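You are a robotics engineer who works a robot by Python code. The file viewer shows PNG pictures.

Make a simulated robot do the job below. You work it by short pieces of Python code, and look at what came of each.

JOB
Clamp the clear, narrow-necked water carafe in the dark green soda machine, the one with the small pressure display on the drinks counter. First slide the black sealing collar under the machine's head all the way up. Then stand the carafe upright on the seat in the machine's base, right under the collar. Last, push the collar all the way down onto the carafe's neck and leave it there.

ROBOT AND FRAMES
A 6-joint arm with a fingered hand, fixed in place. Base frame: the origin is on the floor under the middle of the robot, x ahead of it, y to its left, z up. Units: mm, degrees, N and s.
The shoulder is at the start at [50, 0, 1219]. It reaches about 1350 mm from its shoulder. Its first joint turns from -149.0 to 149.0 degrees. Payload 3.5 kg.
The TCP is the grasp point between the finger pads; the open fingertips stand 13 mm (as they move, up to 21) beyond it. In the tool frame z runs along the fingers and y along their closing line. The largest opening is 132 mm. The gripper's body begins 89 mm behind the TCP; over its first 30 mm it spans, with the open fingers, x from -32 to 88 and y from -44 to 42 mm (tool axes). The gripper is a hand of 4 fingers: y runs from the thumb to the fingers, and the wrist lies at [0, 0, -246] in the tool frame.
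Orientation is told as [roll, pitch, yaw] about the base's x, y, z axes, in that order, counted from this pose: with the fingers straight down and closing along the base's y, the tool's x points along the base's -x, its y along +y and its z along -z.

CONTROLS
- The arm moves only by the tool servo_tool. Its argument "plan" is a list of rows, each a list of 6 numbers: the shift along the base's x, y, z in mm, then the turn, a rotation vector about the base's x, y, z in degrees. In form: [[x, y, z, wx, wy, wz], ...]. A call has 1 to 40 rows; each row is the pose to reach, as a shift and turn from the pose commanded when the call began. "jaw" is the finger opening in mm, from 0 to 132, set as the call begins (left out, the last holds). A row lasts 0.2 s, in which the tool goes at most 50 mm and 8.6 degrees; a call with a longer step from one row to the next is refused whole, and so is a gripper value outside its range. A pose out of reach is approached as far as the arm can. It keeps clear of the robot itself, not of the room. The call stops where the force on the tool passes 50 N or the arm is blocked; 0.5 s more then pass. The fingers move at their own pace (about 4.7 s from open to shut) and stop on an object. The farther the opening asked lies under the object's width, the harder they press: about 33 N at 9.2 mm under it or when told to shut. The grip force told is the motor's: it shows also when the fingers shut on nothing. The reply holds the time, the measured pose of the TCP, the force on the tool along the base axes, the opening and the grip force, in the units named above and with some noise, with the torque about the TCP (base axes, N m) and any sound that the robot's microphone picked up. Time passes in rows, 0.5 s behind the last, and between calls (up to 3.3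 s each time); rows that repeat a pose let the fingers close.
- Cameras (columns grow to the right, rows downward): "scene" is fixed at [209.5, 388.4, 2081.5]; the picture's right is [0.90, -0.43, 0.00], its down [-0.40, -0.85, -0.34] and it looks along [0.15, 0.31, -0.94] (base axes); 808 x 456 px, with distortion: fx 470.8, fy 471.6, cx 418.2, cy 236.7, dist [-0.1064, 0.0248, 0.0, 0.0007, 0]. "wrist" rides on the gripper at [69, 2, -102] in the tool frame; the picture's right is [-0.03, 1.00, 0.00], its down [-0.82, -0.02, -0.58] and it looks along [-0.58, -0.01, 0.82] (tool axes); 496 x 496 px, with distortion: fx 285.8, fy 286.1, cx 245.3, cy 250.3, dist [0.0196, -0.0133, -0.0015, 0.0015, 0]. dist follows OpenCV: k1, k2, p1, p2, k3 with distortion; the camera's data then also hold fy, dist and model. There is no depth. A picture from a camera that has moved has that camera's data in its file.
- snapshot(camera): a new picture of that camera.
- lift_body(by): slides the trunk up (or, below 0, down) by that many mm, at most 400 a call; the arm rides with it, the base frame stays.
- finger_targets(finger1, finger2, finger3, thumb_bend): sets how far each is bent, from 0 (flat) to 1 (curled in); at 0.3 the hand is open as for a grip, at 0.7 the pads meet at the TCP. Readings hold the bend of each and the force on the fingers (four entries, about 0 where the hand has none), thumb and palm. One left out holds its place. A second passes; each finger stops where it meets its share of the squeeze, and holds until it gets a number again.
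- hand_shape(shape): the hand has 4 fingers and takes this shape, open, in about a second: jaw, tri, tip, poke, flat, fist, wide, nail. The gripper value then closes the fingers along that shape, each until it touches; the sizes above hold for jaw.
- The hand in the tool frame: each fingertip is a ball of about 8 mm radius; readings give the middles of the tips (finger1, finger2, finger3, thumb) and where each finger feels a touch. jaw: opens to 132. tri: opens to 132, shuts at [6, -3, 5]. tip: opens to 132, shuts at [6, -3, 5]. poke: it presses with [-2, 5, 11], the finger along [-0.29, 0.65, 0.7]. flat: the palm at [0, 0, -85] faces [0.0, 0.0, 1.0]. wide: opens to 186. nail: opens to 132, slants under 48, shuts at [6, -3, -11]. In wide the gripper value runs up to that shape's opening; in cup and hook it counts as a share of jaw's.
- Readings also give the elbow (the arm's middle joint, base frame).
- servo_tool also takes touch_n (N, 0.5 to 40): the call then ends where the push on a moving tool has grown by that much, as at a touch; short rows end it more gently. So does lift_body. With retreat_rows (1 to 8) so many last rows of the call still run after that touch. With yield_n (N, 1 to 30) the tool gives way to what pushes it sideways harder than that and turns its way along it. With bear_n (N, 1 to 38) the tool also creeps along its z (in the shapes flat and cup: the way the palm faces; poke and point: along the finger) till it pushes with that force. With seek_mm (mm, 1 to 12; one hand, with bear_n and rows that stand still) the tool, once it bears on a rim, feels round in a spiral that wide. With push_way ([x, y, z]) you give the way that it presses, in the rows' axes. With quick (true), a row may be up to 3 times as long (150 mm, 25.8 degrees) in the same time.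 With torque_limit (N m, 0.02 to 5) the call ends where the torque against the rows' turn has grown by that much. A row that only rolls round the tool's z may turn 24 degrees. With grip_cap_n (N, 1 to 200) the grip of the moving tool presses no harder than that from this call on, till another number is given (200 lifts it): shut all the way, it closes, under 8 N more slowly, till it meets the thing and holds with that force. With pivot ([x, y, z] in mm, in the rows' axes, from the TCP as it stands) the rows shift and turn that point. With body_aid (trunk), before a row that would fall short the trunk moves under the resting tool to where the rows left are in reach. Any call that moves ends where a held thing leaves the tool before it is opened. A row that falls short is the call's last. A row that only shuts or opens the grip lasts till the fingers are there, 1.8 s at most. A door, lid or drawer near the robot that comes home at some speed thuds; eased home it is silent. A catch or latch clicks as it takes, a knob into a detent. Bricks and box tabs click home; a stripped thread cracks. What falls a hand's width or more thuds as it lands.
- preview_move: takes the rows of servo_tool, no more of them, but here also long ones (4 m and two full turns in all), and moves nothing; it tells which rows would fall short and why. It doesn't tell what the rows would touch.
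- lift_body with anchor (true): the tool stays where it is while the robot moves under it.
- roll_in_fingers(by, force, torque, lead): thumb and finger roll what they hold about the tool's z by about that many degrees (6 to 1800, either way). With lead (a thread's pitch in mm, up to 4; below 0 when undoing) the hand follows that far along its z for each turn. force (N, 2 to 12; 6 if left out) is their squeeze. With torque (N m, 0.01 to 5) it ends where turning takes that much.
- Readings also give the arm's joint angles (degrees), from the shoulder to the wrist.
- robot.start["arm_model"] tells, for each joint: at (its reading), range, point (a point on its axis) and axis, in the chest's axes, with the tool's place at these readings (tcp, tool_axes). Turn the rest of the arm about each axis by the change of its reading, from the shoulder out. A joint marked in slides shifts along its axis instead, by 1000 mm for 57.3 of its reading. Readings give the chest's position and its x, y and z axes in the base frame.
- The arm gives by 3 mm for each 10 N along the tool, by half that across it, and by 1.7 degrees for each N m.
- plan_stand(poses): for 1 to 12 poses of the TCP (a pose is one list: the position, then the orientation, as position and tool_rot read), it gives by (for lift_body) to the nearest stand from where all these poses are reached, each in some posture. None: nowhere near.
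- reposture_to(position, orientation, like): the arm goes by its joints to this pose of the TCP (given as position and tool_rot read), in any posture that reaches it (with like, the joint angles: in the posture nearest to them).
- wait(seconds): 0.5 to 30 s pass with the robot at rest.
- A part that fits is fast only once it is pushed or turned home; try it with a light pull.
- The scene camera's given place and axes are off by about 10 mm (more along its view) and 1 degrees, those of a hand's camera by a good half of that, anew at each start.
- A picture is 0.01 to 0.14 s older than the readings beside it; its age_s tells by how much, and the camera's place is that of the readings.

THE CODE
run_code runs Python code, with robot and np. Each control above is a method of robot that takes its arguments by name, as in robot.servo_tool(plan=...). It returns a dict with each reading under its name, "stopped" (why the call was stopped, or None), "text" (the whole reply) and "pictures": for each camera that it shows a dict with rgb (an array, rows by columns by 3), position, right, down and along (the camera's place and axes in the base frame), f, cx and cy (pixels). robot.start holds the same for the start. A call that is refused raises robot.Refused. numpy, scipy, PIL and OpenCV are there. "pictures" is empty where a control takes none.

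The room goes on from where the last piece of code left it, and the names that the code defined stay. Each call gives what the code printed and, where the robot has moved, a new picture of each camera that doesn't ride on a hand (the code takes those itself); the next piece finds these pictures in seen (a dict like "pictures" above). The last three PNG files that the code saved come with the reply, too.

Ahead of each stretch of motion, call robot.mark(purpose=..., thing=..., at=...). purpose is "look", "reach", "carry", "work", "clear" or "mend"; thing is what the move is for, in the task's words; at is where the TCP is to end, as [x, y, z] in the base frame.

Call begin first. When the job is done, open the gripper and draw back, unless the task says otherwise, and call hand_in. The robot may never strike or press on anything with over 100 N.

Request:
begin()

```text
The code runs in /workdir/runs/start0.
time_s: 0.0
position: [574.6, 207.3, 971.6]
tool_rot: [0.0, 0.0, -0.1]
wrist_force: [-0.1, 0.1, -0.5]
ft_torque: [-0.04, 0.0, 0.0]
opening: 132.0
grasp_force: 0.0
shape: jaw
bend: [0.3, 0.3, 0.3, 0.3]
finger forces: [0.1, 0.0, 0.0, 0.0, 0.1, 0.1]
fingertips: [[17.2, 73.7, 5.1], [-18.7, 74.3, 4.8], [-17.8, -74.1, 5.3], [18.5, -74.1, 4.4]]
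joint angles: [-21.5, 0.0, 2.4, 2.4, 0.0, -90.0, -68.5]
elbow: [482.8, 171.2, 1219.9]
trunk travel left (down, up): [-884.0, 86.0]
chest position: [1.1, 0.0, 1218.6]
chest axes: [[1.0, 0.0, 0.0], [0.0, 1.0, 0.0], [0.0, 0.0, 1.0]]
at 0 s; pictures: scene
```

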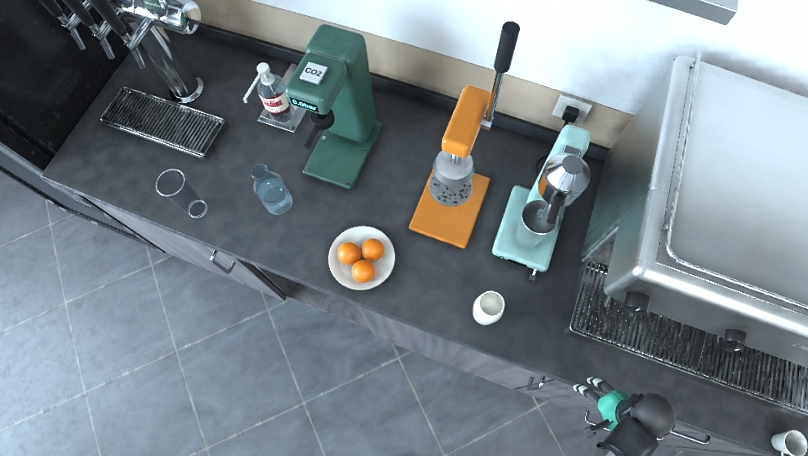

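```python
import json, cv2
from PIL import Image
s=robot.start
for k,v in s.items():
    if k not in('pictures',): print(k, v)
for k,v in s['pictures'].items():
    print(k,{a:b for a,b in v.items() if a!='rgb'})
sc=robot.snapshot(camera='scene'); 
print(sc.keys())
P=sc['pictures']['scene']
Image.fromarray(P['rgb']).crop((220,10,420,230)).resize((1000,1100),Image.BICUBIC).save('a.png')
w=robot.snapshot(camera='wrist')['pictures']['wrist']
print({a:b for a,b in w.items() if a!='rgb'})
Image.fromarray(w['rgb']).save('w.png')
Image.fromarray(P['rgb']).resize((1616,912),Image.BICUBIC).save('b.png')
```

```text
stopped None
text time_s: 0.0
position: [574.6, 207.3, 971.6]
tool_rot: [0.0, 0.0, -0.1]
wrist_force: [-0.1, 0.1, -0.5]
ft_torque: [-0.04, 0.0, 0.0]
opening: 132.0
grasp_force: 0.0
shape: jaw
bend: [0.3, 0.3, 0.3, 0.3]
finger forces: [0.1, 0.0, 0.0, 0.0, 0.1, 0.1]
fingertips: [[17.2, 73.7, 5.1], [-18.7, 74.3, 4.8], [-17.8, -74.1, 5.3], [18.5, -74.1, 4.4]]
joint angles: [-21.5, 0.0, 2.4, 2.4, 0.0, -90.0, -68.5]
elbow: [482.8, 171.2, 1219.9]
trunk travel left (down, up): [-884.0, 86.0]
chest position: [1.1, 0.0, 1218.6]
chest axes: [[1.0, 0.0, 0.0], [0.0, 1.0, 0.0], [0.0, 0.0, 1.0]]
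time_s 0.0
position [574.6, 207.3, 971.6]
tool_rot [0.0, 0.0, -0.1]
wrist_force [-0.1, 0.1, -0.5]
ft_torque [-0.04, 0.0, 0.0]
opening 132.0
grasp_force 0.0
shape jaw
bend [0.3, 0.3, 0.3, 0.3]
finger forces [0.1, 0.0, 0.0, 0.0, 0.1, 0.1]
fingertips [[17.2, 73.7, 5.1], [-18.7, 74.3, 4.8], [-17.8, -74.1, 5.3], [18.5, -74.1, 4.4]]
joint angles [-21.5, 0.0, 2.4, 2.4, 0.0, -90.0, -68.5]
elbow [482.8, 171.2, 1219.9]
trunk travel left (down, up) [-884.0, 86.0]
chest position [1.1, 0.0, 1218.6]
chest axes [[1.0, 0.0, 0.0], [0.0, 1.0, 0.0], [0.0, 0.0, 1.0]]
arm_model {'at': [-21.5, 0.01, 2.44, 2.44, -0.01, -90.0, -68.5], 'range': [[-147.0, 147.0], [0.0, 0.0], [0.0, 18.0], [0.0, 18.0], [-164.0, 164.0], [-115.0, 115.0], [-172.0, 172.0]], 'point': [[50.0, 0.0, -110.0], [50.0, 0.0, 0.0], [424.6, 147.6, 0.0], [482.9, 170.5, 0.0], [482.9, 170.5, 0.0], [576.0, 207.2, 0.0], [576.0, 207.2, -65.0]], 'axis': [[0.0, 0.0, -1.0], [0.0, 0.0, 0.0], [0.9304, 0.3665, 0.0], [0.9304, 0.3665, 0.0], [0.9304, 0.3665, 0.0], [0.3665, -0.9304, 0.0001], [0.0, -0.0001, -1.0]], 'slides': [False, False, True, True, False, False, False], 'tcp': [576.0, 207.1, -246.3], 'tool_axes': [[-1.0, 0.0, 0.0], [0.0, 1.0, -0.0001], [0.0, -0.0001, -1.0]]}
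scene {'position': array([ 209.5,  388.4, 2081.5]), 'right': array([ 0.904 , -0.4274,  0.    ]), 'down': array([-0.4014, -0.849 , -0.3437]), 'along': array([ 0.1469,  0.3107, -0.9391]), 'f': 470.8, 'cx': 418.2, 'cy': 236.7, 'fy': 471.6, 'dist': array([-0.1064,  0.0248,  0.    ,  0.0007,  0.    ]), 'model': 'radial', 'age_s': 0.025}
wrist {'position': array([ 506.6,  208.4, 1075. ]), 'right': array([2.450e-02, 9.997e-01, 8.000e-04]), 'down': array([ 0.8161, -0.0204,  0.5777]), 'along': array([ 0.5775, -0.0135, -0.8163]), 'f': 285.8, 'cx': 245.3, 'cy': 250.3, 'fy': 286.1, 'dist': array([ 0.0196, -0.0133, -0.0015,  0.0015,  0.    ]), 'model': 'radial', 'age_s': 0.023}
dict_keys(['stopped', 'text', 'taken', 'pictures'])
{'position': array([ 506.6,  208.4, 1075. ]), 'right': array([2.450e-02, 9.997e-01, 8.000e-04]), 'down': array([ 0.8161, -0.0204,  0.5777]), 'along': array([ 0.5775, -0.0135, -0.8163]), 'f': 285.8, 'cx': 245.3, 'cy': 250.3, 'fy': 286.1, 'dist': array([ 0.0196, -0.0133, -0.0015,  0.0015,  0.    ]), 'model': 'radial', 'age_s': 0.023}
at 0 s; pictures: a.png, w.png, b.png
```

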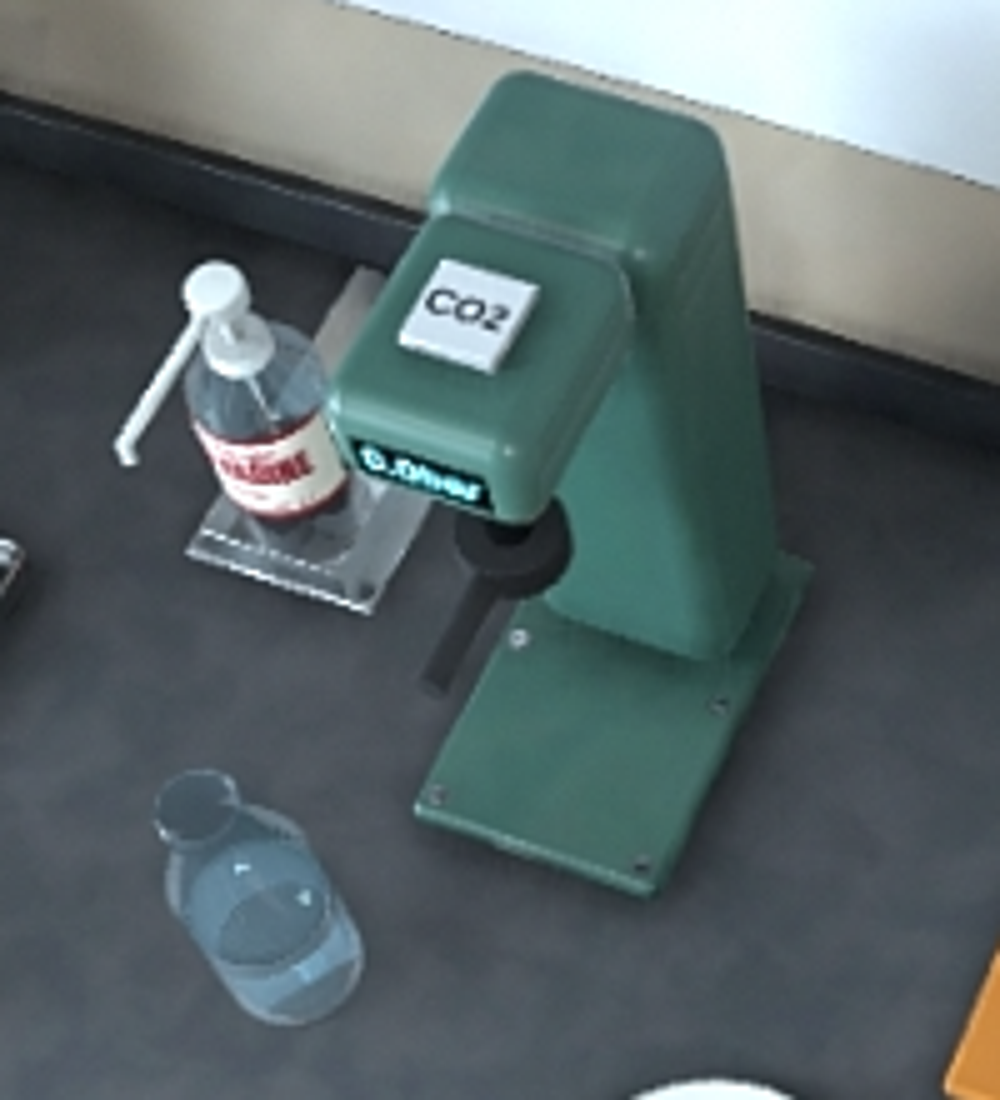

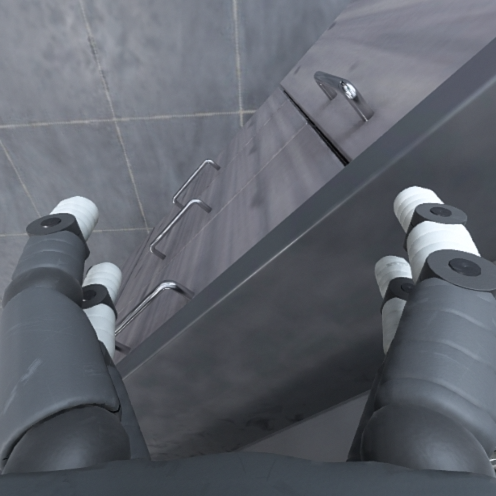

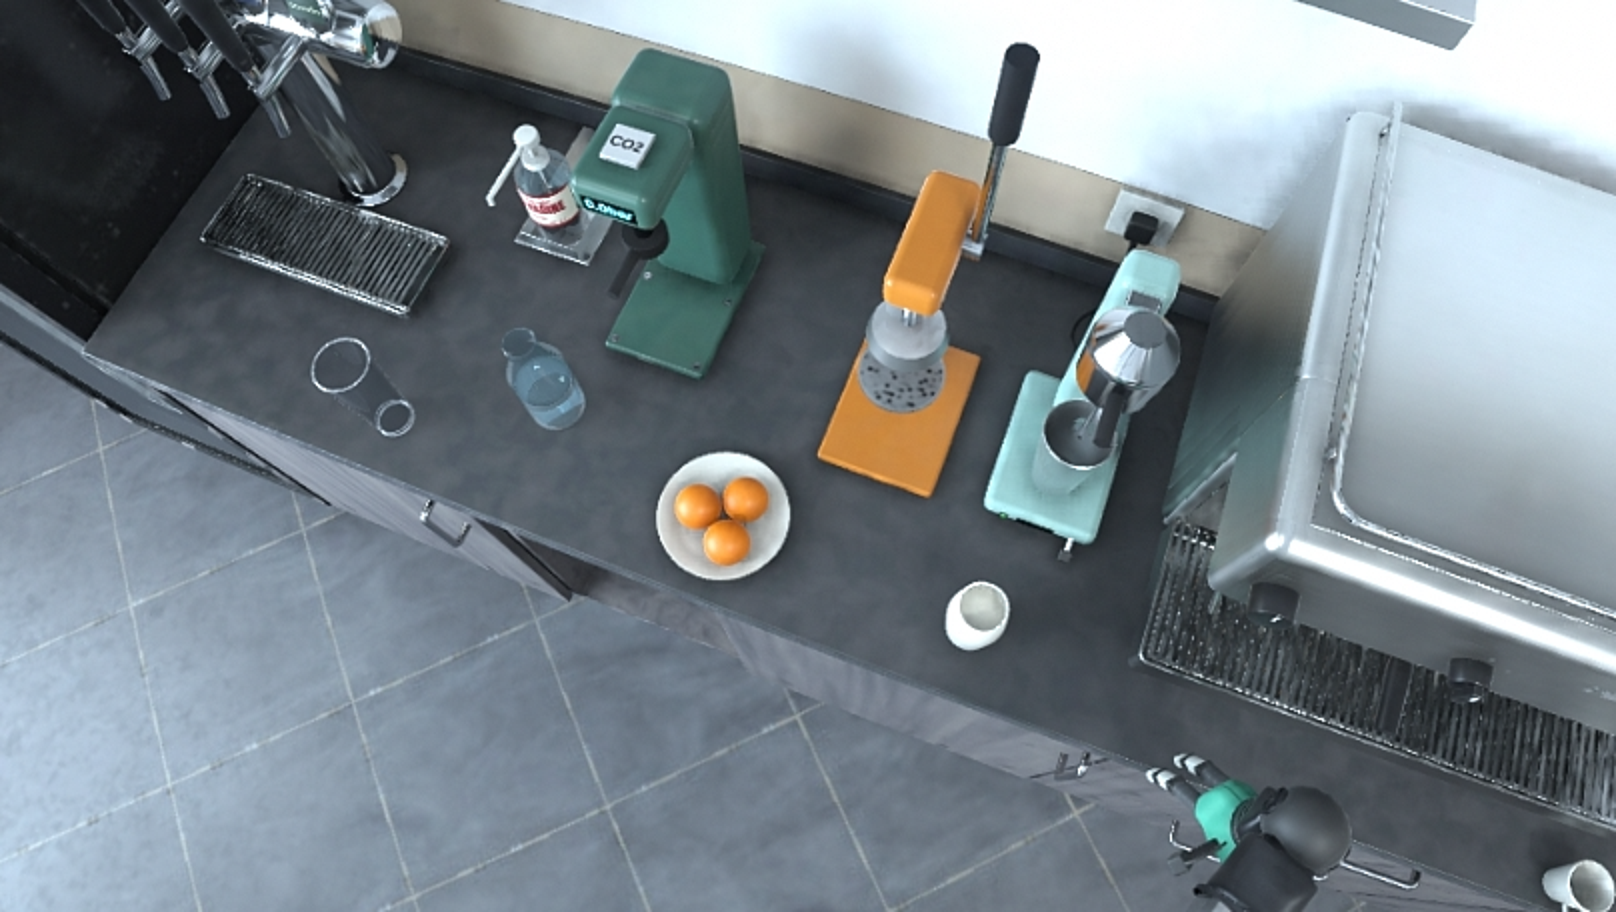

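```python
from scipy.spatial.transform import Rotation as Rot
def KD(P):
    return np.array([[P['f'],0,P['cx']],[0,P.get('fy',P['f']),P['cy']],[0,0,1.]]), np.array(P['dist'],float)
def RC(P):
    R=np.array([P['right'],P['down'],P['along']],float).T
    U,_,V=np.linalg.svd(R); return U@V
def ray(P,u,v):
    K,D=KD(P)
    x=cv2.undistortPointsIter(np.array([[[u,v]]],float),K,D,None,None,(cv2.TERM_CRITERIA_COUNT|cv2.TERM_CRITERIA_EPS,100,1e-9))[0,0]
    d=RC(P)@np.array([x[0],x[1],1.]); return np.array(P['position'],float), d/np.linalg.norm(d)
def onz(P,u,v,z):
    o,d=ray(P,u,v); return o+d*(z-o[2])/d[2]
def proj(P,X):
    K,D=KD(P); X=np.atleast_2d(np.array(X,float))
    Xc=(X-np.array(P['position']))@RC(P)
    return cv2.projectPoints(Xc,np.zeros(3),np.zeros(3),K,D)[0][:,0]
def tri(obs):
    A=np.zeros((3,3));b=np.zeros(3);rs=[]
    for P,u,v in obs:
        o,d=ray(P,u,v);M=np.eye(3)-np.outer(d,d);A+=M;b+=M@o;rs.append((M,o))
    X=np.linalg.solve(A,b); return X,[round(float(np.linalg.norm(M@(X-o))),1) for M,o in rs]
np.set_printoptions(precision=1,suppress=True)
S0=P;W0=w
for z in (850,880,900,920,950):
    print(z,[onz(S0,*p,z)[:2] for p in [(43,176),(230,254),(400,321),(560,380)]],[onz(W0,*p,z)[:2] for p in [(124,376),(300,228),(490,69)]])
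def crop(P,box,k,name,grid=10):
    from PIL import ImageDraw
    im=Image.fromarray(P['rgb'] if isinstance(P,dict) else P).crop(box).resize(((box[2]-box[0])*k,(box[3]-box[1])*k),Image.BICUBIC)
    d=ImageDraw.Draw(im)
    if grid:
        for x in range((box[0]//grid+1)*grid,box[2],grid):
            X=(x-box[0]+.5)*k; d.line([(X,0),(X,8)],fill='yellow'); d.text((X+2,8),str(x),fill='yellow')
        for y in range((box[1]//grid+1)*grid,box[3],grid):
            Y=(y-box[1]+.5)*k; d.line([(0,Y),(8,Y)],fill='yellow'); d.text((10,Y-4),str(y),fill='yellow')
    im.save(name); return im
# average multiple snapshots
def avg(cam,n=8):
    ps=[robot.snapshot(camera=cam)['pictures'][cam] for i in range(n)]
    Q=dict(ps[-1]); Q['rgb']=np.clip(np.mean([p['rgb'].astype(float) for p in ps],0),0,255).astype(np.uint8)
    for k in('position','right','down','along'): Q[k]=np.mean([p[k] for p in ps],0)
    return Q
S0=avg('scene')
g=(255*(S0['rgb']/255.)**0.6).astype(np.uint8)
crop(g,(280,80,390,200),9,'a.png')
crop(g,(235,150,310,225),12,'b.png')
crop(g,(500,340,720,456),6,'c.png')
```

```text
850 [array([-578.4, 1483.9]), array([-95.9, 974.4]), array([258.5, 603.7]), array([562.9, 290.2])] [array([876.2,  30.2]), array([642.1, 255.2]), array([523.3, 370. ])]
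880 [array([-559.2, 1457.2]), array([-88.5, 960.2]), array([257.3, 598.5]), array([554.3, 292.6])] [array([826.9,  54. ]), array([624.1, 248.9]), array([521.1, 348.4])]
900 [array([-546.4, 1439.4]), array([-83.5, 950.6]), array([256.5, 595. ]), array([548.5, 294.2])] [array([794. ,  69.8]), array([612. , 244.8]), array([519.6, 334.1])]
920 [array([-533.6, 1421.6]), array([-78.6, 941.1]), array([255.7, 591.5]), array([542.8, 295.8])] [array([761.2,  85.6]), array([600. , 240.6]), array([518.1, 319.7])]
950 [array([-514.4, 1394.9]), array([-71.1, 926.8]), array([254.5, 586.3]), array([534.2, 298.1])] [array([711.9, 109.4]), array([581.9, 234.4]), array([515.9, 298.2])]
at 0 s; pictures: a.png, b.png, c.png
```

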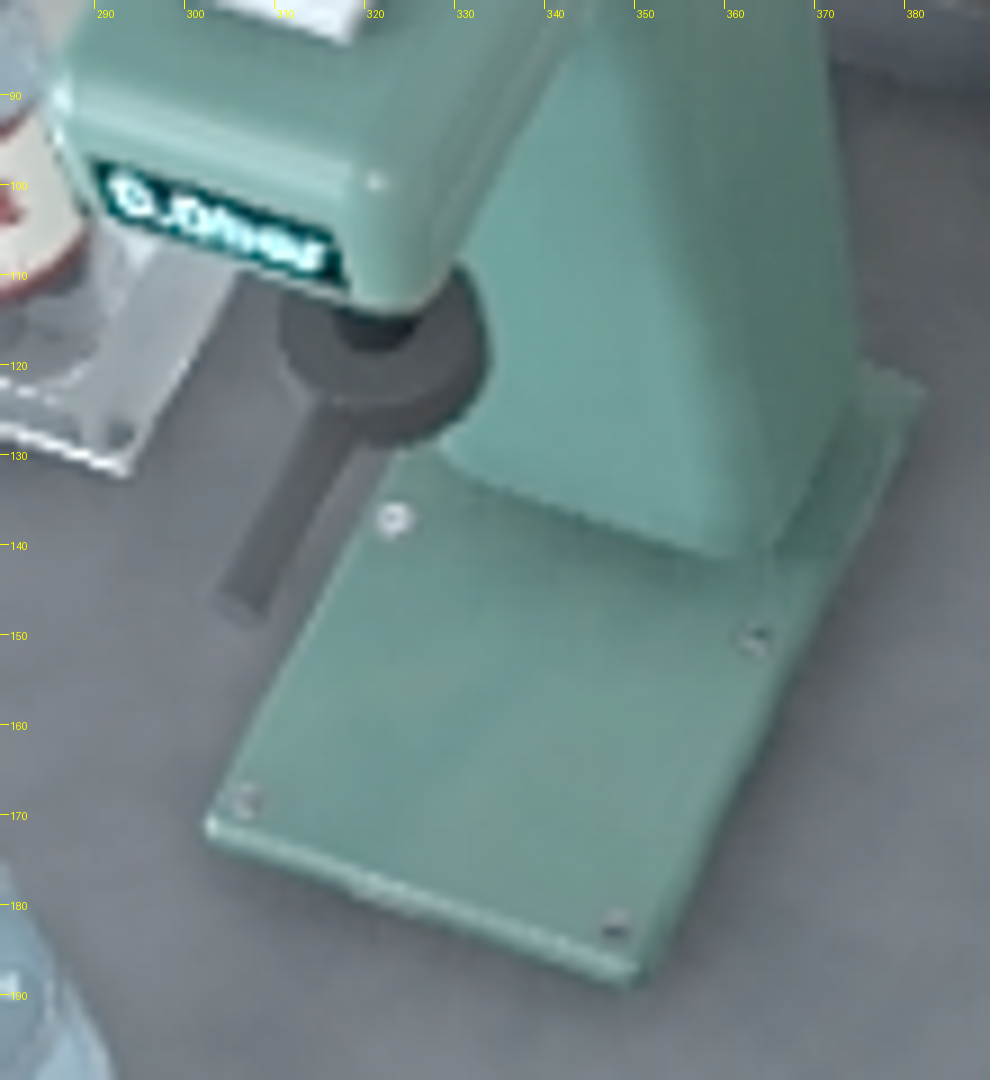

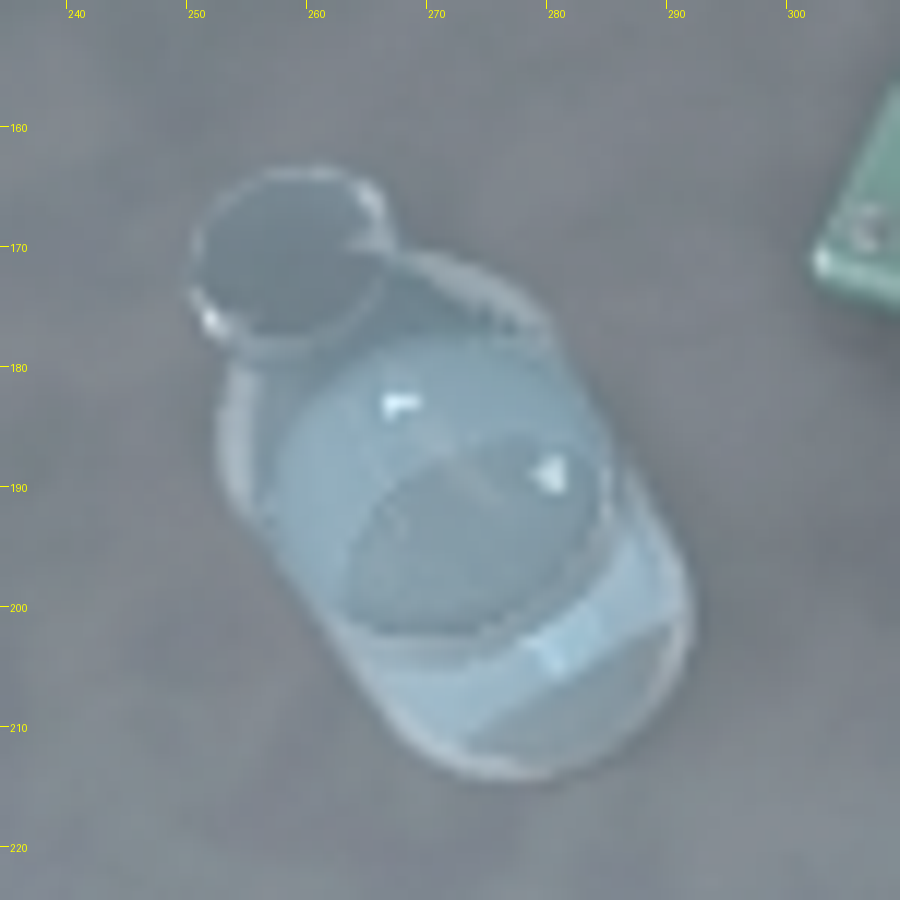

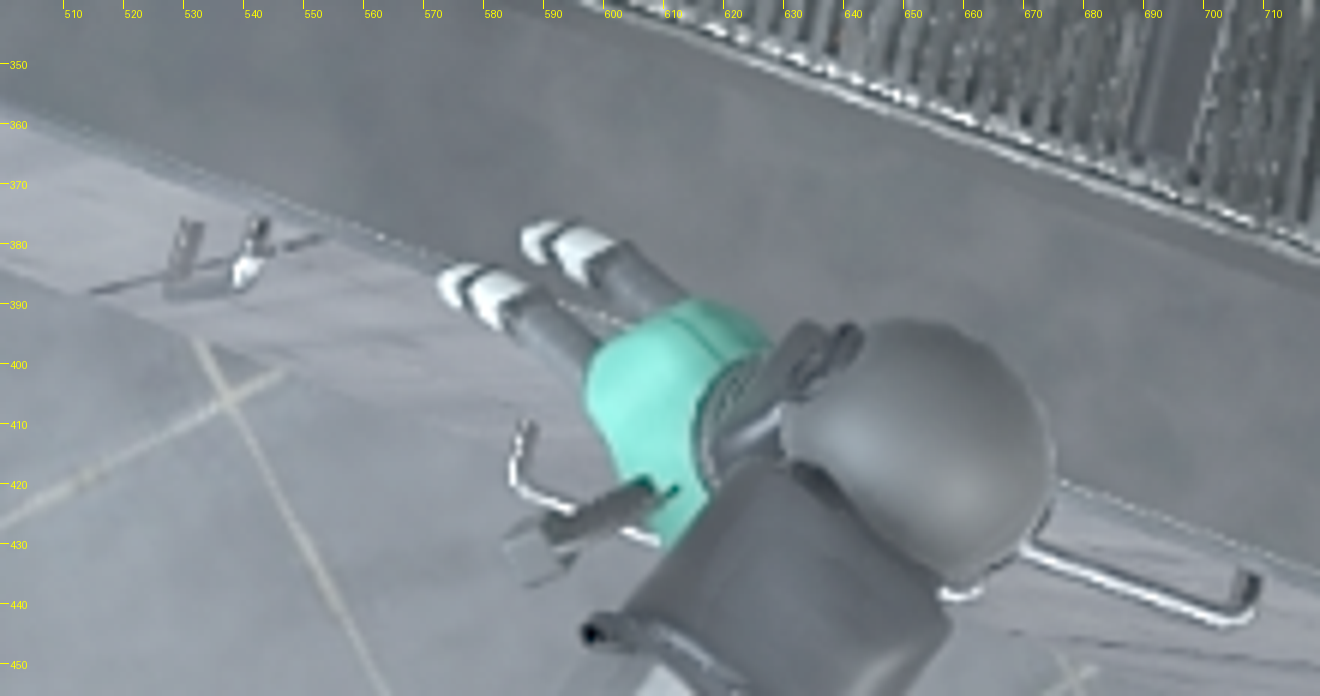

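```python
zc=915
for z in (925,935):
    sc4=[onz(S0,*p,z) for p in [(307,168.5),(348,182.5),(363.6,150.5),(323.3,137)]]
    print(np.array(sc4), np.mean(sc4,0), np.linalg.norm(sc4[0]-sc4[1]),np.linalg.norm(sc4[1]-sc4[2]))
    d=sc4[2]-sc4[1]+sc4[3]-sc4[0]; print(np.degrees(np.arctan2(d[1],d[0])))
    d=sc4[0]-sc4[1]+sc4[3]-sc4[2]; print(np.degrees(np.arctan2(d[1],d[0]))-90)
    print([onz(S0,*p,z) for p in [(302,171),(350.5,187.5),(382,123)]])
for z in range(1060,1220,20):
    print(z,onz(S0,321,115,z),onz(S0,306,146.5,z), onz(S0,317.5,124.5,z), 'carafe top',onz(S0,258.8,171,z))
print('carafe bottom',onz(S0,278,200.5,zc),onz(S0,264,205,zc),onz(S0,290,193,zc))
print('glass',onz(S0,197.5,209,zc),'bowl',onz(S0,362,258,zc+40),onz(S0,328,258,zc+40),'syrup',onz(S0,281,110,zc))
for z in (1200,1250,1300): print(z,[onz(S0,*p,z) for p in [(286,90),(321,100),(314,73)]])
print(proj(S0,[[574.6-17.2,207.3+73.7,971.6-5],[574.6+18.7,207.3+74.3,971.6-5]]))
```

```text
[[ 196.5 1086.2  925. ]
 [ 283.9  996.2  925. ]
 [ 361.6 1070.4  925. ]
 [ 274.4 1161.7  925. ]] [ 279.1 1078.6  925. ] 125.45018085794123 107.47729976603897
43.898305074005684
43.91617862593205
[array([ 181.1, 1084.9,  925. ]), array([284.3, 979.1, 925. ]), array([ 445.1, 1131.7,  925. ])]
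[[ 196.6 1080.2  935. ]
 [ 283.2  990.9  935. ]
 [ 360.3 1064.5  935. ]
 [ 273.8 1155.   935. ]] [ 278.5 1072.6  935. ] 124.36544085916968 106.54796729940678
43.89830507400573
43.91617862593205
[array([ 181.4, 1078.9,  935. ]), array([283.7, 974. , 935. ]), array([ 443.1, 1125.3,  935. ])]
1060 [ 285.  1136.2 1060. ] [ 217.4 1064.6 1060. ] [ 266.6 1113.  1060. ] carafe top [  86.7 1051.  1060. ]
1080 [ 283.5 1121.6 1080. ] [ 217.2 1051.4 1080. ] [ 265.5 1098.8 1080. ] carafe top [  89.1 1038.1 1080. ]
1100 [ 282.  1106.9 1100. ] [ 217.1 1038.2 1100. ] [ 264.3 1084.6 1100. ] carafe top [  91.5 1025.1 1100. ]
1120 [ 280.6 1092.3 1120. ] [ 216.9 1024.9 1120. ] [ 263.2 1070.4 1120. ] carafe top [  93.9 1012.1 1120. ]
1140 [ 279.1 1077.6 1140. ] [ 216.8 1011.7 1140. ] [ 262.1 1056.2 1140. ] carafe top [  96.3  999.1 1140. ]
1160 [ 277.6 1063.  1160. ] [ 216.6  998.4 1160. ] [ 261. 1042. 1160.] carafe top [  98.7  986.2 1160. ]
1180 [ 276.1 1048.4 1180. ] [ 216.4  985.2 1180. ] [ 259.9 1027.9 1180. ] carafe top [ 101.1  973.2 1180. ]
1200 [ 274.6 1033.7 1200. ] [ 216.3  972.  1200. ] [ 258.8 1013.7 1200. ] carafe top [ 103.5  960.2 1200. ]
carafe bottom [  89.2 1034.3  915. ] [  49.4 1038.4  915. ] [ 127.1 1041.3  915. ]
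glass [-125.1 1108.9  915. ] bowl [233.8 770.  955. ] [156.  806.6 955. ] syrup [ 193.6 1312.5  915. ]
1200 [array([ 225.7, 1134.2, 1200. ]), array([ 289. , 1071.8, 1200. ]), array([ 301., 1151., 1200.])]
1250 [array([ 224.8, 1091.9, 1250. ]), array([ 284.4, 1033. , 1250. ]), array([ 295.8, 1107.7, 1250. ])]
1300 [array([ 223.9, 1049.6, 1300. ]), array([ 279.9,  994.3, 1300. ]), array([ 290.7, 1064.5, 1300. ])]
[[574.3 381.8]
 [587.2 374.5]]
at 0 s; pictures: none, as the robot has not moved
```

```python
R0=np.array([[-1,0,0],[0,1,0],[0,0,-1.]]).T
def Rtool(head,pitch):
    h,p=np.radians([head,pitch])
    z=np.array([np.cos(p)*np.cos(h),np.cos(p)*np.sin(h),-np.sin(p)])
    x=np.array([np.sin(p)*np.cos(h),np.sin(p)*np.sin(h),np.cos(p)])
    return np.array([x,np.cross(z,x),z]).T
def rpy(R): return Rot.from_matrix(R@R0.T).as_euler('xyz',degrees=True)
def Rof(r): return Rot.from_euler('xyz',r,degrees=True).as_matrix()@R0
AM=robot.start['arm_model']
def fk(q,cz=1218.6):
    p=np.array(AM['tcp'],float);R=np.array(AM['tool_axes'],float).T
    for i in range(6,-1,-1):
        a=np.array(AM['axis'][i],float);d=q[i]-AM['at'][i]
        if np.linalg.norm(a)==0: continue
        if AM['slides'][i]: p=p+a*d*1000/57.3
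        else:
            M=Rot.from_rotvec(a*np.radians(d)).as_matrix();c=np.array(AM['point'][i]);p=c+M@(p-c);R=M@R
    return p+np.array([0,0,cz]),R
from scipy.optimize import least_squares
def ik(p,R,q0):
    def f(v):
        P_,R_=fk([v[0],0,v[1],v[1],v[2],v[3],v[4]],v[5]); return np.r_[P_-p,200*Rot.from_matrix(R_@R.T).as_rotvec()]
    return least_squares(f,q0).x
e=np.array([np.cos(np.radians(44)),np.sin(np.radians(44)),0]);l=np.array([-e[1],e[0],0]);up=np.array([0,0,1.])
seat=np.array([279,1085,0.])
pre=seat-220*e+1150*up
for pt in (10,15):
    Rg=Rtool(44,pt);print(rpy(Rg))
    for nm,p in (('pre',pre),('tab',seat-75*e+1100*up),('car',np.array([89,1040,980])),('seat',seat+995*up)):
        print(nm,ik(p,Rg,[-85,10,-70,-45,160,1200]),ik(p,Rg,[-85,10,110,45,-20,1200]))
print(robot.preview_move(plan=[[0,0,50,0,0,0],[-100,0,-200,0,0,0]])['text'])
Rg=Rtool(44,15)
print(robot.plan_stand(poses=[list(pre)+list(rpy(Rg)),[89,1040,980]+list(rpy(Rg))])['text'])
print('cup',onz(S0,488,310,950),onz(S0,492,302,1000))
```

```text
[  -0.   80. -136.]
pre [ -97.7    8.3  -77.7  -54.4  172.7 1192.8] [ -97.7    8.3  102.3   54.4   -7.3 1192.7]
tab [ -90.    11.   -76.2  -46.8  170.5 1142.8] [ -90.    11.   103.8   46.8   -9.5 1142.7]
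car [ -98.8   11.5  -77.8  -55.4  173.  1022.8] [ -98.8   11.5  102.2   55.5   -7.  1022.7]
seat [ -86.6   12.5  -75.4  -43.5  169.3 1037.8] [ -86.6   12.5  104.6   43.5  -10.7 1037.7]
[  -0.   75. -136.]
pre [ -97.5    8.4  -71.6  -54.9  169.1 1213.8] [ -97.5    8.4  108.4   54.9  -10.9 1213.7]
tab [ -89.7   11.1  -69.5  -47.6  165.8 1163.8] [ -89.7   11.1  110.5   47.6  -14.2 1163.7]
car [ -98.6   11.6  -71.8  -56.   169.6 1043.8] [ -98.6   11.6  108.2   56.   -10.4 1043.7]
seat [ -86.4   12.6  -68.3  -44.5  164.2 1058.8] [ -86.4   12.6  111.7   44.5  -15.8 1058.7]
would fall short: row 1, 2 (row 1: the arm can't take that pose from this posture; short by 51.0 mm and 0.0 degrees; no clear posture reaches the last pose from here; with body_aid the robot looks for a place from which the rows are in reach)
fingertips at the last pose, as now bent (base frame): [[458.0, 281.0, 768.0], [494.0, 281.0, 768.0], [494.0, 133.0, 768.0], [458.0, 133.0, 768.0]]
by: None
cup [458.9 518.9 950. ] [ 465.3  525.8 1000. ]
at 0 s; pictures: scene
```

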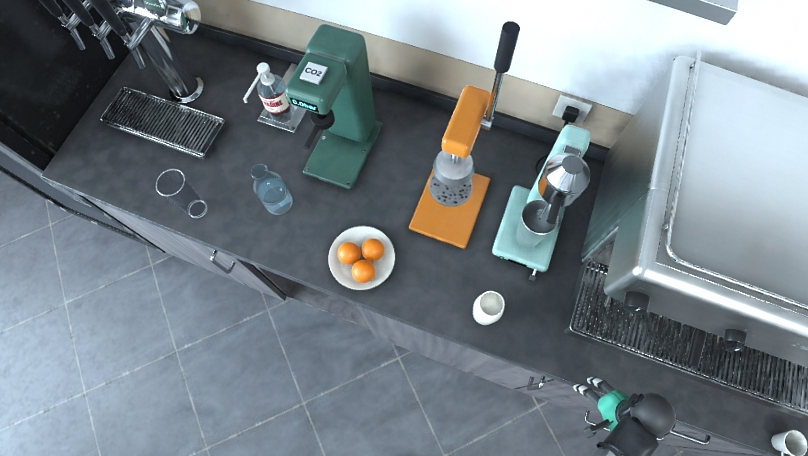

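```python
sh=np.array([50,0,0.])
def EL(p): p=np.array(p)-sh; return np.array([p@e,p@l,p[2]])
for nm,pp,z in [('cup',(490,305),980),('bowl',(362,258),955),('pressL',(410,228),925),('pressR',(466,247),925),('juicL',(493,252),950),('juicR',(547,272),950),('juicsw',(532,279),930),('tray',(570,328),950),('tray2',(808,415),950),('cofhead',(607,291),1150),('group',(636,305),1100),('glass',(197.5,209),915),('handle',(222,266),850)]:
    print(nm,EL(onz(S0,*pp,z)))
print('seat',EL(seat),'car',EL([89,1040,915]),'start',EL(s['position']))
def ease(t): t=np.clip(t,0,1); return t*t*(3-2*t)
cz=1218.6
Rg=Rtool(50,12)
Rs=Rof(s['tool_rot']);ps=np.array(s['position'])
ws=ps-246.3*Rs[:,2]
pg=seat-205*e; wg=pg-246.3*Rg[:,2]; wg[2]=ws[2]
rv=Rot.from_matrix(Rg@Rs.T).as_rotvec();print(np.degrees(rv))
def pol(p): d=p-sh; return np.hypot(d[0],d[1]),np.arctan2(d[1],d[0])
r0,b0=pol(ws);r1,b1=pol(wg)
q=[-21.5,2.44,0,-90,-68.5,cz]
path=[]
N=32
for i in range(1,N+1):
    t=ease(i/N)
    R=Rot.from_rotvec(rv*t).as_matrix()@Rs
    wv=ws+(wg-ws)*t
    p=wv+246.3*R[:,2]; q=ik(p,R,q); path.append((p,R))
    print(i,p,EL(p),q)
```

```text
cup [660.5  90.5 980. ]
bowl [667.1 426.2 955. ]
pressL [795.6 347.  925. ]
pressR [797.7 192.  925. ]
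juicL [800.4 123.  950. ]
juicR [798.  -20.8 950. ]
juicsw [774.1   7.  930. ]
tray [ 681.9 -112.1  950. ]
tray2 [ 676.1 -727.   950. ]
cofhead [ 729.6 -116.  1150. ]
group [ 740.  -199.2 1100. ]
glass [644.3 919.3 915. ]
handle [532.7 807.  850. ]
seat [918.4 621.4   0. ] car [750.5 721.  915. ] start [ 521.4 -215.3  971.6]
[  85.5   39.8 -105.6]
1 [572.4 209.9 971.6] [ 521.6 -211.9  971.6] [ -21.8    2.4    0.3  -90.   -67.8 1217.9]
2 [566.  217.6 971.6] [ 522.4 -201.9  971.6] [ -22.4    2.3    1.1  -90.   -66.3 1217.9]
3 [555.8 230.1 971.8] [ 523.7 -185.8  971.8] [ -23.4    2.2    2.3  -90.   -63.9 1217.9]
4 [542.2 247.  972.2] [ 525.7 -164.2  972.2] [ -24.8    2.     4.   -89.8  -60.5 1217.9]
5 [525.6 268.1 973. ] [ 528.4 -137.5  973. ] [ -26.6    1.8    6.2  -89.4  -56.4 1217.9]
6 [506.6 293.1 974.4] [ 532.1 -106.4  974.4] [ -28.8    1.6    8.6  -88.7  -51.4 1217.9]
7 [485.7 321.6 976.6] [536.8 -71.3 976.6] [ -31.3    1.4   11.3  -87.4  -45.8 1217.9]
8 [463.3 353.2 979.7] [542.6 -33.  979.7] [ -34.2    1.2   14.   -85.6  -39.6 1217.9]
9 [439.9 387.5 983.8] [549.7   7.9 983.8] [ -37.5    1.    16.8  -83.1  -32.9 1217.9]
10 [416.1 424.  989.1] [557.9  50.7 989.1] [ -41.     0.9   19.3  -79.9  -25.9 1217.9]
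11 [392.3 462.1 995.6] [567.2  94.7 995.6] [ -44.7    0.8   21.5  -75.9  -18.5 1217.9]
12 [ 368.8  501.4 1003.4] [ 577.7  139.2 1003.4] [ -48.7    0.8   23.1  -71.3  -10.9 1217.9]
13 [ 346.1  541.2 1012.3] [ 589.   183.6 1012.3] [ -52.8    0.9   24.   -66.1   -3.1 1217.9]
14 [ 324.4  580.9 1022.4] [ 600.9  227.2 1022.4] [ -56.9    1.    24.1  -60.4    5.1 1217.9]
15 [ 303.9  620.  1033.3] [ 613.3  269.6 1033.3] [ -61.     1.2   23.1  -54.6   13.7 1217.9]
16 [ 284.7  657.8 1045. ] [ 625.8  310.2 1045. ] [ -64.9    1.5   20.9  -48.7   22.9 1217.9]
17 [ 266.9  694.1 1057.2] [ 638.1  348.6 1057.2] [ -68.8    1.9   17.1  -43.1   33.1 1217.9]
18 [ 250.4  728.3 1069.5] [ 650.   384.7 1069.5] [ -72.3    2.3   11.4  -37.9   44.6 1217.9]
19 [ 235.2  760.1 1081.9] [ 661.2  418.1 1081.9] [ -75.7    2.8    3.5  -33.6   57.8 1217.9]
20 [ 221.2  789.3 1093.9] [ 671.4  448.9 1093.9] [ -78.8    3.3   -6.5  -30.4   72.6 1217.9]
21 [ 208.3  815.8 1105.4] [ 680.5  476.9 1105.4] [ -81.6    3.8  -18.2  -28.7   88.7 1217.9]
22 [ 196.4  839.4 1116.1] [ 688.4  502.2 1116.1] [ -84.1    4.4  -30.1  -28.5  104.6 1217.9]
23 [ 185.4  860.4 1126. ] [ 695.1  524.8 1126. ] [ -86.3    5.   -41.   -29.6  119.1 1217.9]
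24 [ 175.3  878.6 1134.8] [ 700.5  544.9 1134.8] [ -88.3    5.5  -50.   -31.7  131.4 1217.9]
25 [ 166.1  894.2 1142.5] [ 704.7  562.6 1142.5] [ -90.     6.   -57.   -34.2  141.4 1217.9]
26 [ 157.7  907.4 1149.1] [ 707.8  577.9 1149.1] [ -91.5    6.5  -62.3  -36.9  149.4 1217.9]
27 [ 150.3  918.4 1154.6] [ 710.1  590.9 1154.6] [ -92.7    6.9  -66.2  -39.6  155.6 1217.9]
28 [ 143.9  927.1 1159. ] [ 711.6  601.7 1159. ] [ -93.7    7.3  -69.   -41.9  160.4 1217.9]
29 [ 138.7  933.9 1162.4] [ 712.6  610.2 1162.4] [ -94.5    7.6  -71.1  -43.9  164.  1217.9]
30 [ 134.8  938.7 1164.8] [ 713.1  616.3 1164.8] [ -95.1    7.9  -72.4  -45.5  166.5 1217.9]
31 [ 132.4  941.6 1166.2] [ 713.4  620.1 1166.2] [ -95.4    8.   -73.2  -46.4  168.  1217.9]
32 [ 131.5  942.6 1166.7] [ 713.4  621.4 1166.7] [ -95.5    8.1  -73.4  -46.7  168.5 1217.9]
at 0 s; pictures: none, as the robot has not moved
```

```python
q=[-21.5,2.44,0,-90,-68.5,cz]
path=[];N=32
tips=np.array([[18,74,5],[-18,74,5],[-18,-74,5],[18,-74,5.]])
for i in range(1,N+1):
    t=ease(i/N)
    b=np.sin(np.pi*min(t/0.7,1))**2*np.radians(13)
    R=Rot.from_rotvec(l*b).as_matrix()@Rot.from_rotvec(rv*t).as_matrix()@Rs
    wv=ws+(wg-ws)*t
    p=wv+246.3*R[:,2]; q=ik(p,R,q); path.append((p,R))
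    T=np.array([EL(x) for x in p+tips@R.T])
    print(i,EL(p),q,'cup d',np.hypot(T[:,0]-660,T[:,1]-90).min().round(),'zmin',T[:,2].min().round())
def rows(path,p0,R0_):
    return [[float(x) for x in np.r_[p-p0,Rot.from_matrix(R@R0_.T).as_rotvec(degrees=True)]] for p,R in path]
def steps(path,p0,R_):
    pp=[(p0,R_)]+path
    return max(np.linalg.norm(a[0]-b[0]) for a,b in zip(pp,pp[1:])),max(np.degrees(Rot.from_matrix(a[1]@b[1].T).magnitude()) for a,b in zip(pp,pp[1:]))
print(steps(path,ps,Rs))
plan=rows(path,ps,Rs)
print(robot.preview_move(plan=plan)['text'])
```

```text
1 [ 521.6 -211.9  971.6] [ -21.8    2.4    0.3  -90.   -67.8 1217.9] cup d 256.0 zmin 966.0
2 [ 522.2 -201.9  971.6] [ -22.4    2.3    1.   -90.1  -66.3 1217.9] cup d 247.0 zmin 965.0
3 [ 523.  -185.8  971.8] [ -23.4    2.2    2.3  -90.2  -63.8 1217.9] cup d 232.0 zmin 964.0
4 [ 523.6 -164.2  972.2] [ -24.8    2.     3.9  -90.3  -60.5 1217.9] cup d 213.0 zmin 962.0
5 [ 523.7 -137.5  972.9] [ -26.6    1.8    5.8  -90.5  -56.2 1217.9] cup d 190.0 zmin 961.0
6 [ 523.1 -106.4  974. ] [ -28.8    1.6    8.   -90.7  -51.1 1217.9] cup d 164.0 zmin 960.0
7 [521.8 -71.3 975.7] [ -31.3    1.4   10.5  -90.8  -45.2 1217.9] cup d 137.0 zmin 960.0
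8 [520. -33. 978.] [ -34.2    1.2   13.1  -90.8  -38.4 1217.9] cup d 110.0 zmin 960.0
9 [518.6   7.9 980.9] [ -37.5    1.    15.8  -90.3  -30.8 1217.9] cup d 89.0 zmin 962.0
10 [518.7  50.7 984.3] [ -41.     0.9   18.5  -89.   -22.7 1217.9] cup d 72.0 zmin 964.0
11 [521.7  94.7 988.3] [ -44.7    0.8   21.   -86.6  -14.3 1217.9] cup d 62.0 zmin 967.0
12 [528.7 139.2 992.9] [ -48.7    0.8   23.   -82.9   -5.8 1217.9] cup d 71.0 zmin 970.0
13 [540.7 183.6 998.5] [ -52.8    0.9   24.3  -77.8    2.4 1217.9] cup d 92.0 zmin 974.0
14 [ 557.5  227.2 1005.9] [ -56.9    1.    24.6  -71.3   10.4 1217.9] cup d 121.0 zmin 978.0
15 [ 578.1  269.6 1015.9] [ -61.     1.2   23.8  -63.7   18.3 1217.9] cup d 153.0 zmin 983.0
16 [ 600.7  310.2 1028.9] [ -64.9    1.5   21.6  -55.6   26.3 1217.9] cup d 186.0 zmin 992.0
17 [ 622.9  348.6 1044.8] [ -68.8    1.9   17.9  -47.6   35.1 1217.9] cup d 219.0 zmin 1004.0
18 [ 642.7  384.7 1062.2] [ -72.3    2.3   12.1  -40.3   45.4 1217.9] cup d 251.0 zmin 1019.0
19 [ 658.9  418.1 1079.1] [ -75.7    2.8    3.9  -34.4   57.9 1217.9] cup d 280.0 zmin 1035.0
20 [ 671.3  448.9 1093.7] [ -78.8    3.3   -6.5  -30.5   72.6 1217.9] cup d 307.0 zmin 1050.0
21 [ 680.5  476.9 1105.4] [ -81.6    3.8  -18.2  -28.7   88.7 1217.9] cup d 331.0 zmin 1064.0
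22 [ 688.4  502.2 1116.1] [ -84.1    4.4  -30.1  -28.5  104.6 1217.9] cup d 353.0 zmin 1077.0
23 [ 695.1  524.8 1126. ] [ -86.3    5.   -41.   -29.6  119.1 1217.9] cup d 373.0 zmin 1089.0
24 [ 700.5  544.9 1134.8] [ -88.3    5.5  -50.   -31.7  131.4 1217.9] cup d 391.0 zmin 1101.0
25 [ 704.7  562.6 1142.5] [ -90.     6.   -57.   -34.2  141.4 1217.9] cup d 407.0 zmin 1111.0
26 [ 707.8  577.9 1149.1] [ -91.5    6.5  -62.3  -36.9  149.4 1217.9] cup d 421.0 zmin 1121.0
27 [ 710.1  590.9 1154.6] [ -92.7    6.9  -66.2  -39.6  155.6 1217.9] cup d 433.0 zmin 1129.0
28 [ 711.6  601.7 1159. ] [ -93.7    7.3  -69.   -41.9  160.4 1217.9] cup d 443.0 zmin 1136.0
29 [ 712.6  610.2 1162.4] [ -94.5    7.6  -71.1  -43.9  164.  1217.9] cup d 451.0 zmin 1141.0
30 [ 713.1  616.3 1164.8] [ -95.1    7.9  -72.4  -45.5  166.5 1217.9] cup d 457.0 zmin 1145.0
31 [ 713.4  620.1 1166.2] [ -95.4    8.   -73.2  -46.4  168.  1217.9] cup d 461.0 zmin 1147.0
32 [ 713.4  621.4 1166.7] [ -95.5    8.1  -73.4  -46.7  168.5 1217.9] cup d 462.0 zmin 1148.0
(np.float64(48.25612654237066), np.float64(7.686755390079038))
every row is in reach
fingertips at the last pose, as now bent (base frame): [[195.0, 902.0, 1184.0], [190.0, 896.0, 1149.0], [77.0, 991.0, 1149.0], [82.0, 997.0, 1184.0]]
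at 0 s; pictures: scene
```

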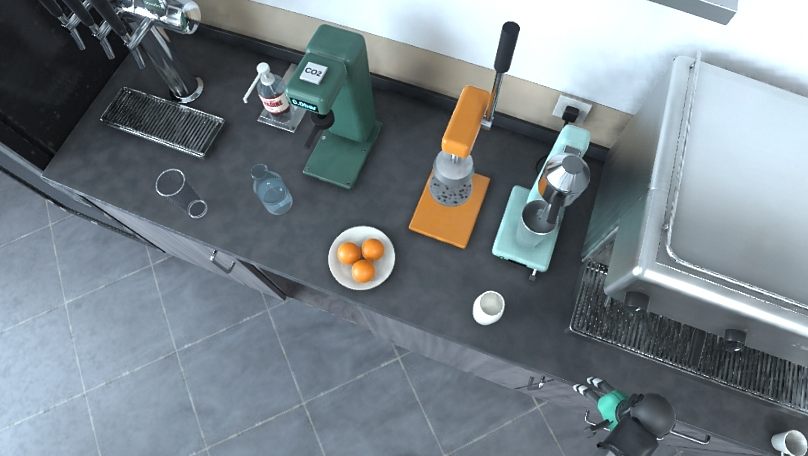

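```python
robot.mark(purpose='reach',thing='black sealing collar',at=[float(x) for x in path[-1][0]])
r=robot.servo_tool(plan=plan,jaw=70)
print(r['text'])
cmd=[path[-1][0].copy(),path[-1][1].copy()]
W1=avg('wrist');r1_=r;S1=avg('scene')
crop(W1,(0,0,496,496),2,'w.png',grid=50)
```

```text
time_s: 6.7
position: [134.3, 942.1, 1169.0]
tool_rot: [-0.5, 77.9, -130.6]
wrist_force: [0.2, -0.4, 0.0]
ft_torque: [-0.01, -0.02, 0.02]
opening: 69.9
grasp_force: 0.0
shape: jaw
bend: [0.49, 0.49, 0.49, 0.49]
finger forces: [0.1, 0.1, 0.0, 0.0, 0.0, 0.0]
fingertips: [[18.7, 43.5, 6.1], [-18.1, 43.1, 5.8], [-18.4, -42.8, 5.1], [18.0, -42.9, 4.6]]
joint angles: [-95.4, 0.0, 8.1, 8.1, -73.4, -46.6, 168.5]
elbow: [-10.5, 658.0, 1218.7]
joints allow a turn about the tool's z of: [0.0, -340.0]
trunk travel left (down, up): [-884.0, 86.0]
chest position: [1.0, 0.0, 1219.1]
chest axes: [[1.0, 0.0, 0.0001], [0.0, 1.0, 0.0], [-0.0001, 0.0, 1.0]]
at 7 s; pictures: scene, w.png
```

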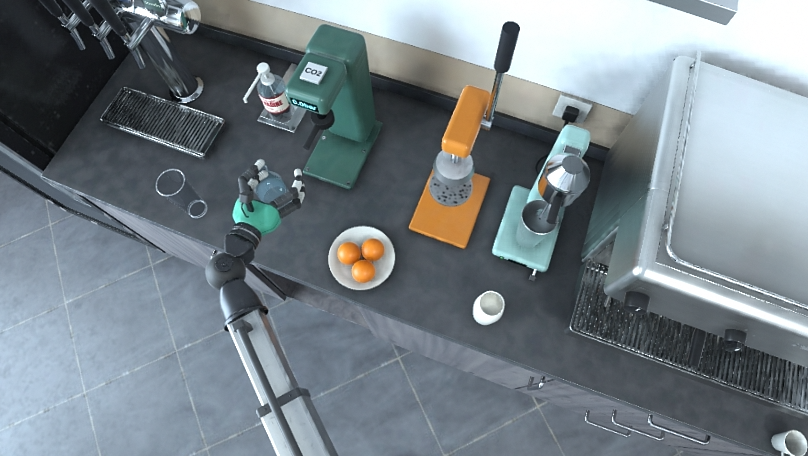

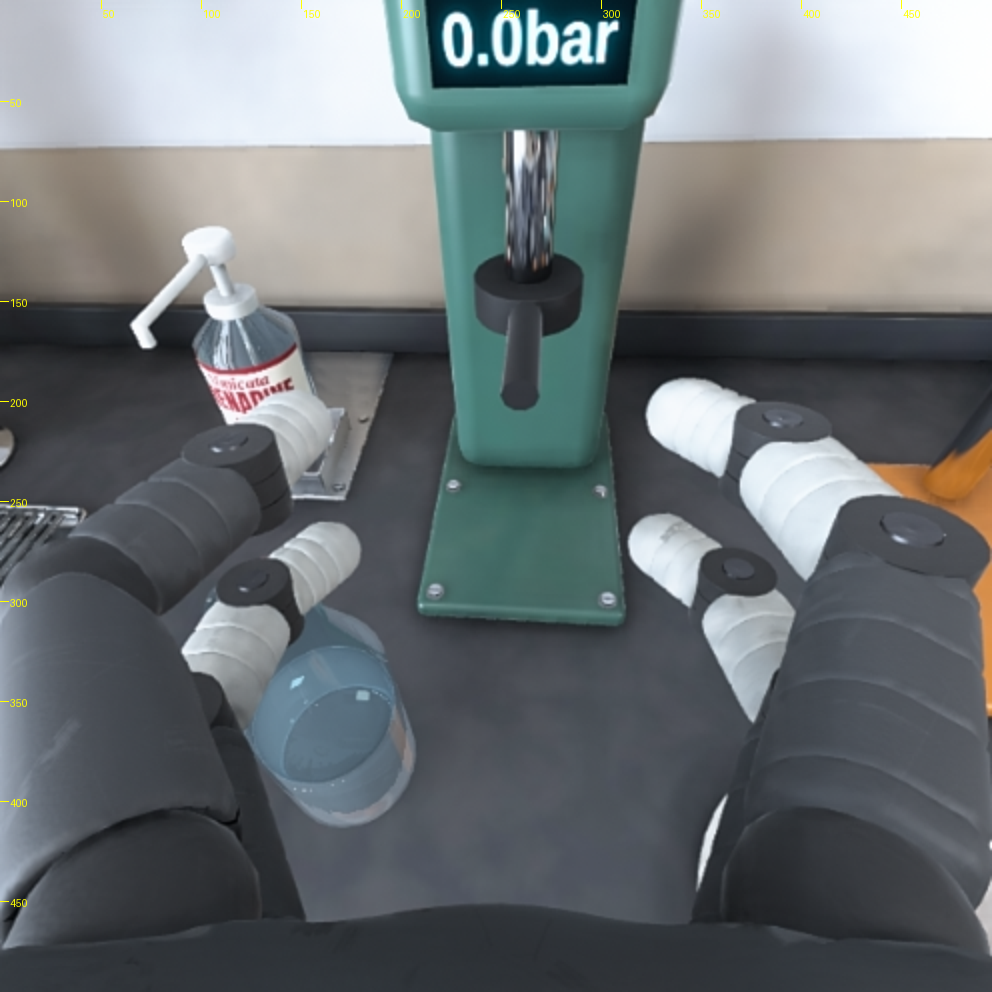

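```python
def gam(P,g=0.7): return (255*(P['rgb']/255.)**g).astype(np.uint8)
crop(gam(W1),(205,50,325,215),6,'a.png')
crop(gam(W1),(195,220,325,325),8,'b.png')
crop(gam(S1),(225,150,315,240),10,'c.png')
def tipsW(r):
    return np.array(r['position'])+np.array(r['fingertips'])@Rof(r['tool_rot']).T
print(proj(S1,tipsW(r)),proj(W1,tipsW(r)),proj(W0,tipsW(s)))
print({a:b for a,b in W1.items() if a!='rgb'})
```

```text
[[297.1 175.7]
 [299.5 186.4]
 [263.8 178.1]
 [260.1 167.7]] [[346.7 194.4]
 [332.3 265.9]
 [154.8 270.9]
 [135.6 202.7]] [[427.2 194.4]
 [402.7 264.5]
 [ 94.8 268. ]
 [ 64.6 200.1]]
{'position': array([  81.6,  873.9, 1257.5]), 'right': array([ 0.8, -0.6, -0. ]), 'down': array([-0.5, -0.5, -0.7]), 'along': array([ 0.4,  0.5, -0.7]), 'f': 285.8, 'cx': 245.3, 'cy': 250.3, 'fy': 286.1, 'dist': array([ 0., -0., -0.,  0.,  0.]), 'model': 'radial', 'age_s': 0.024}
at 7 s; pictures: a.png, b.png, c.png
```

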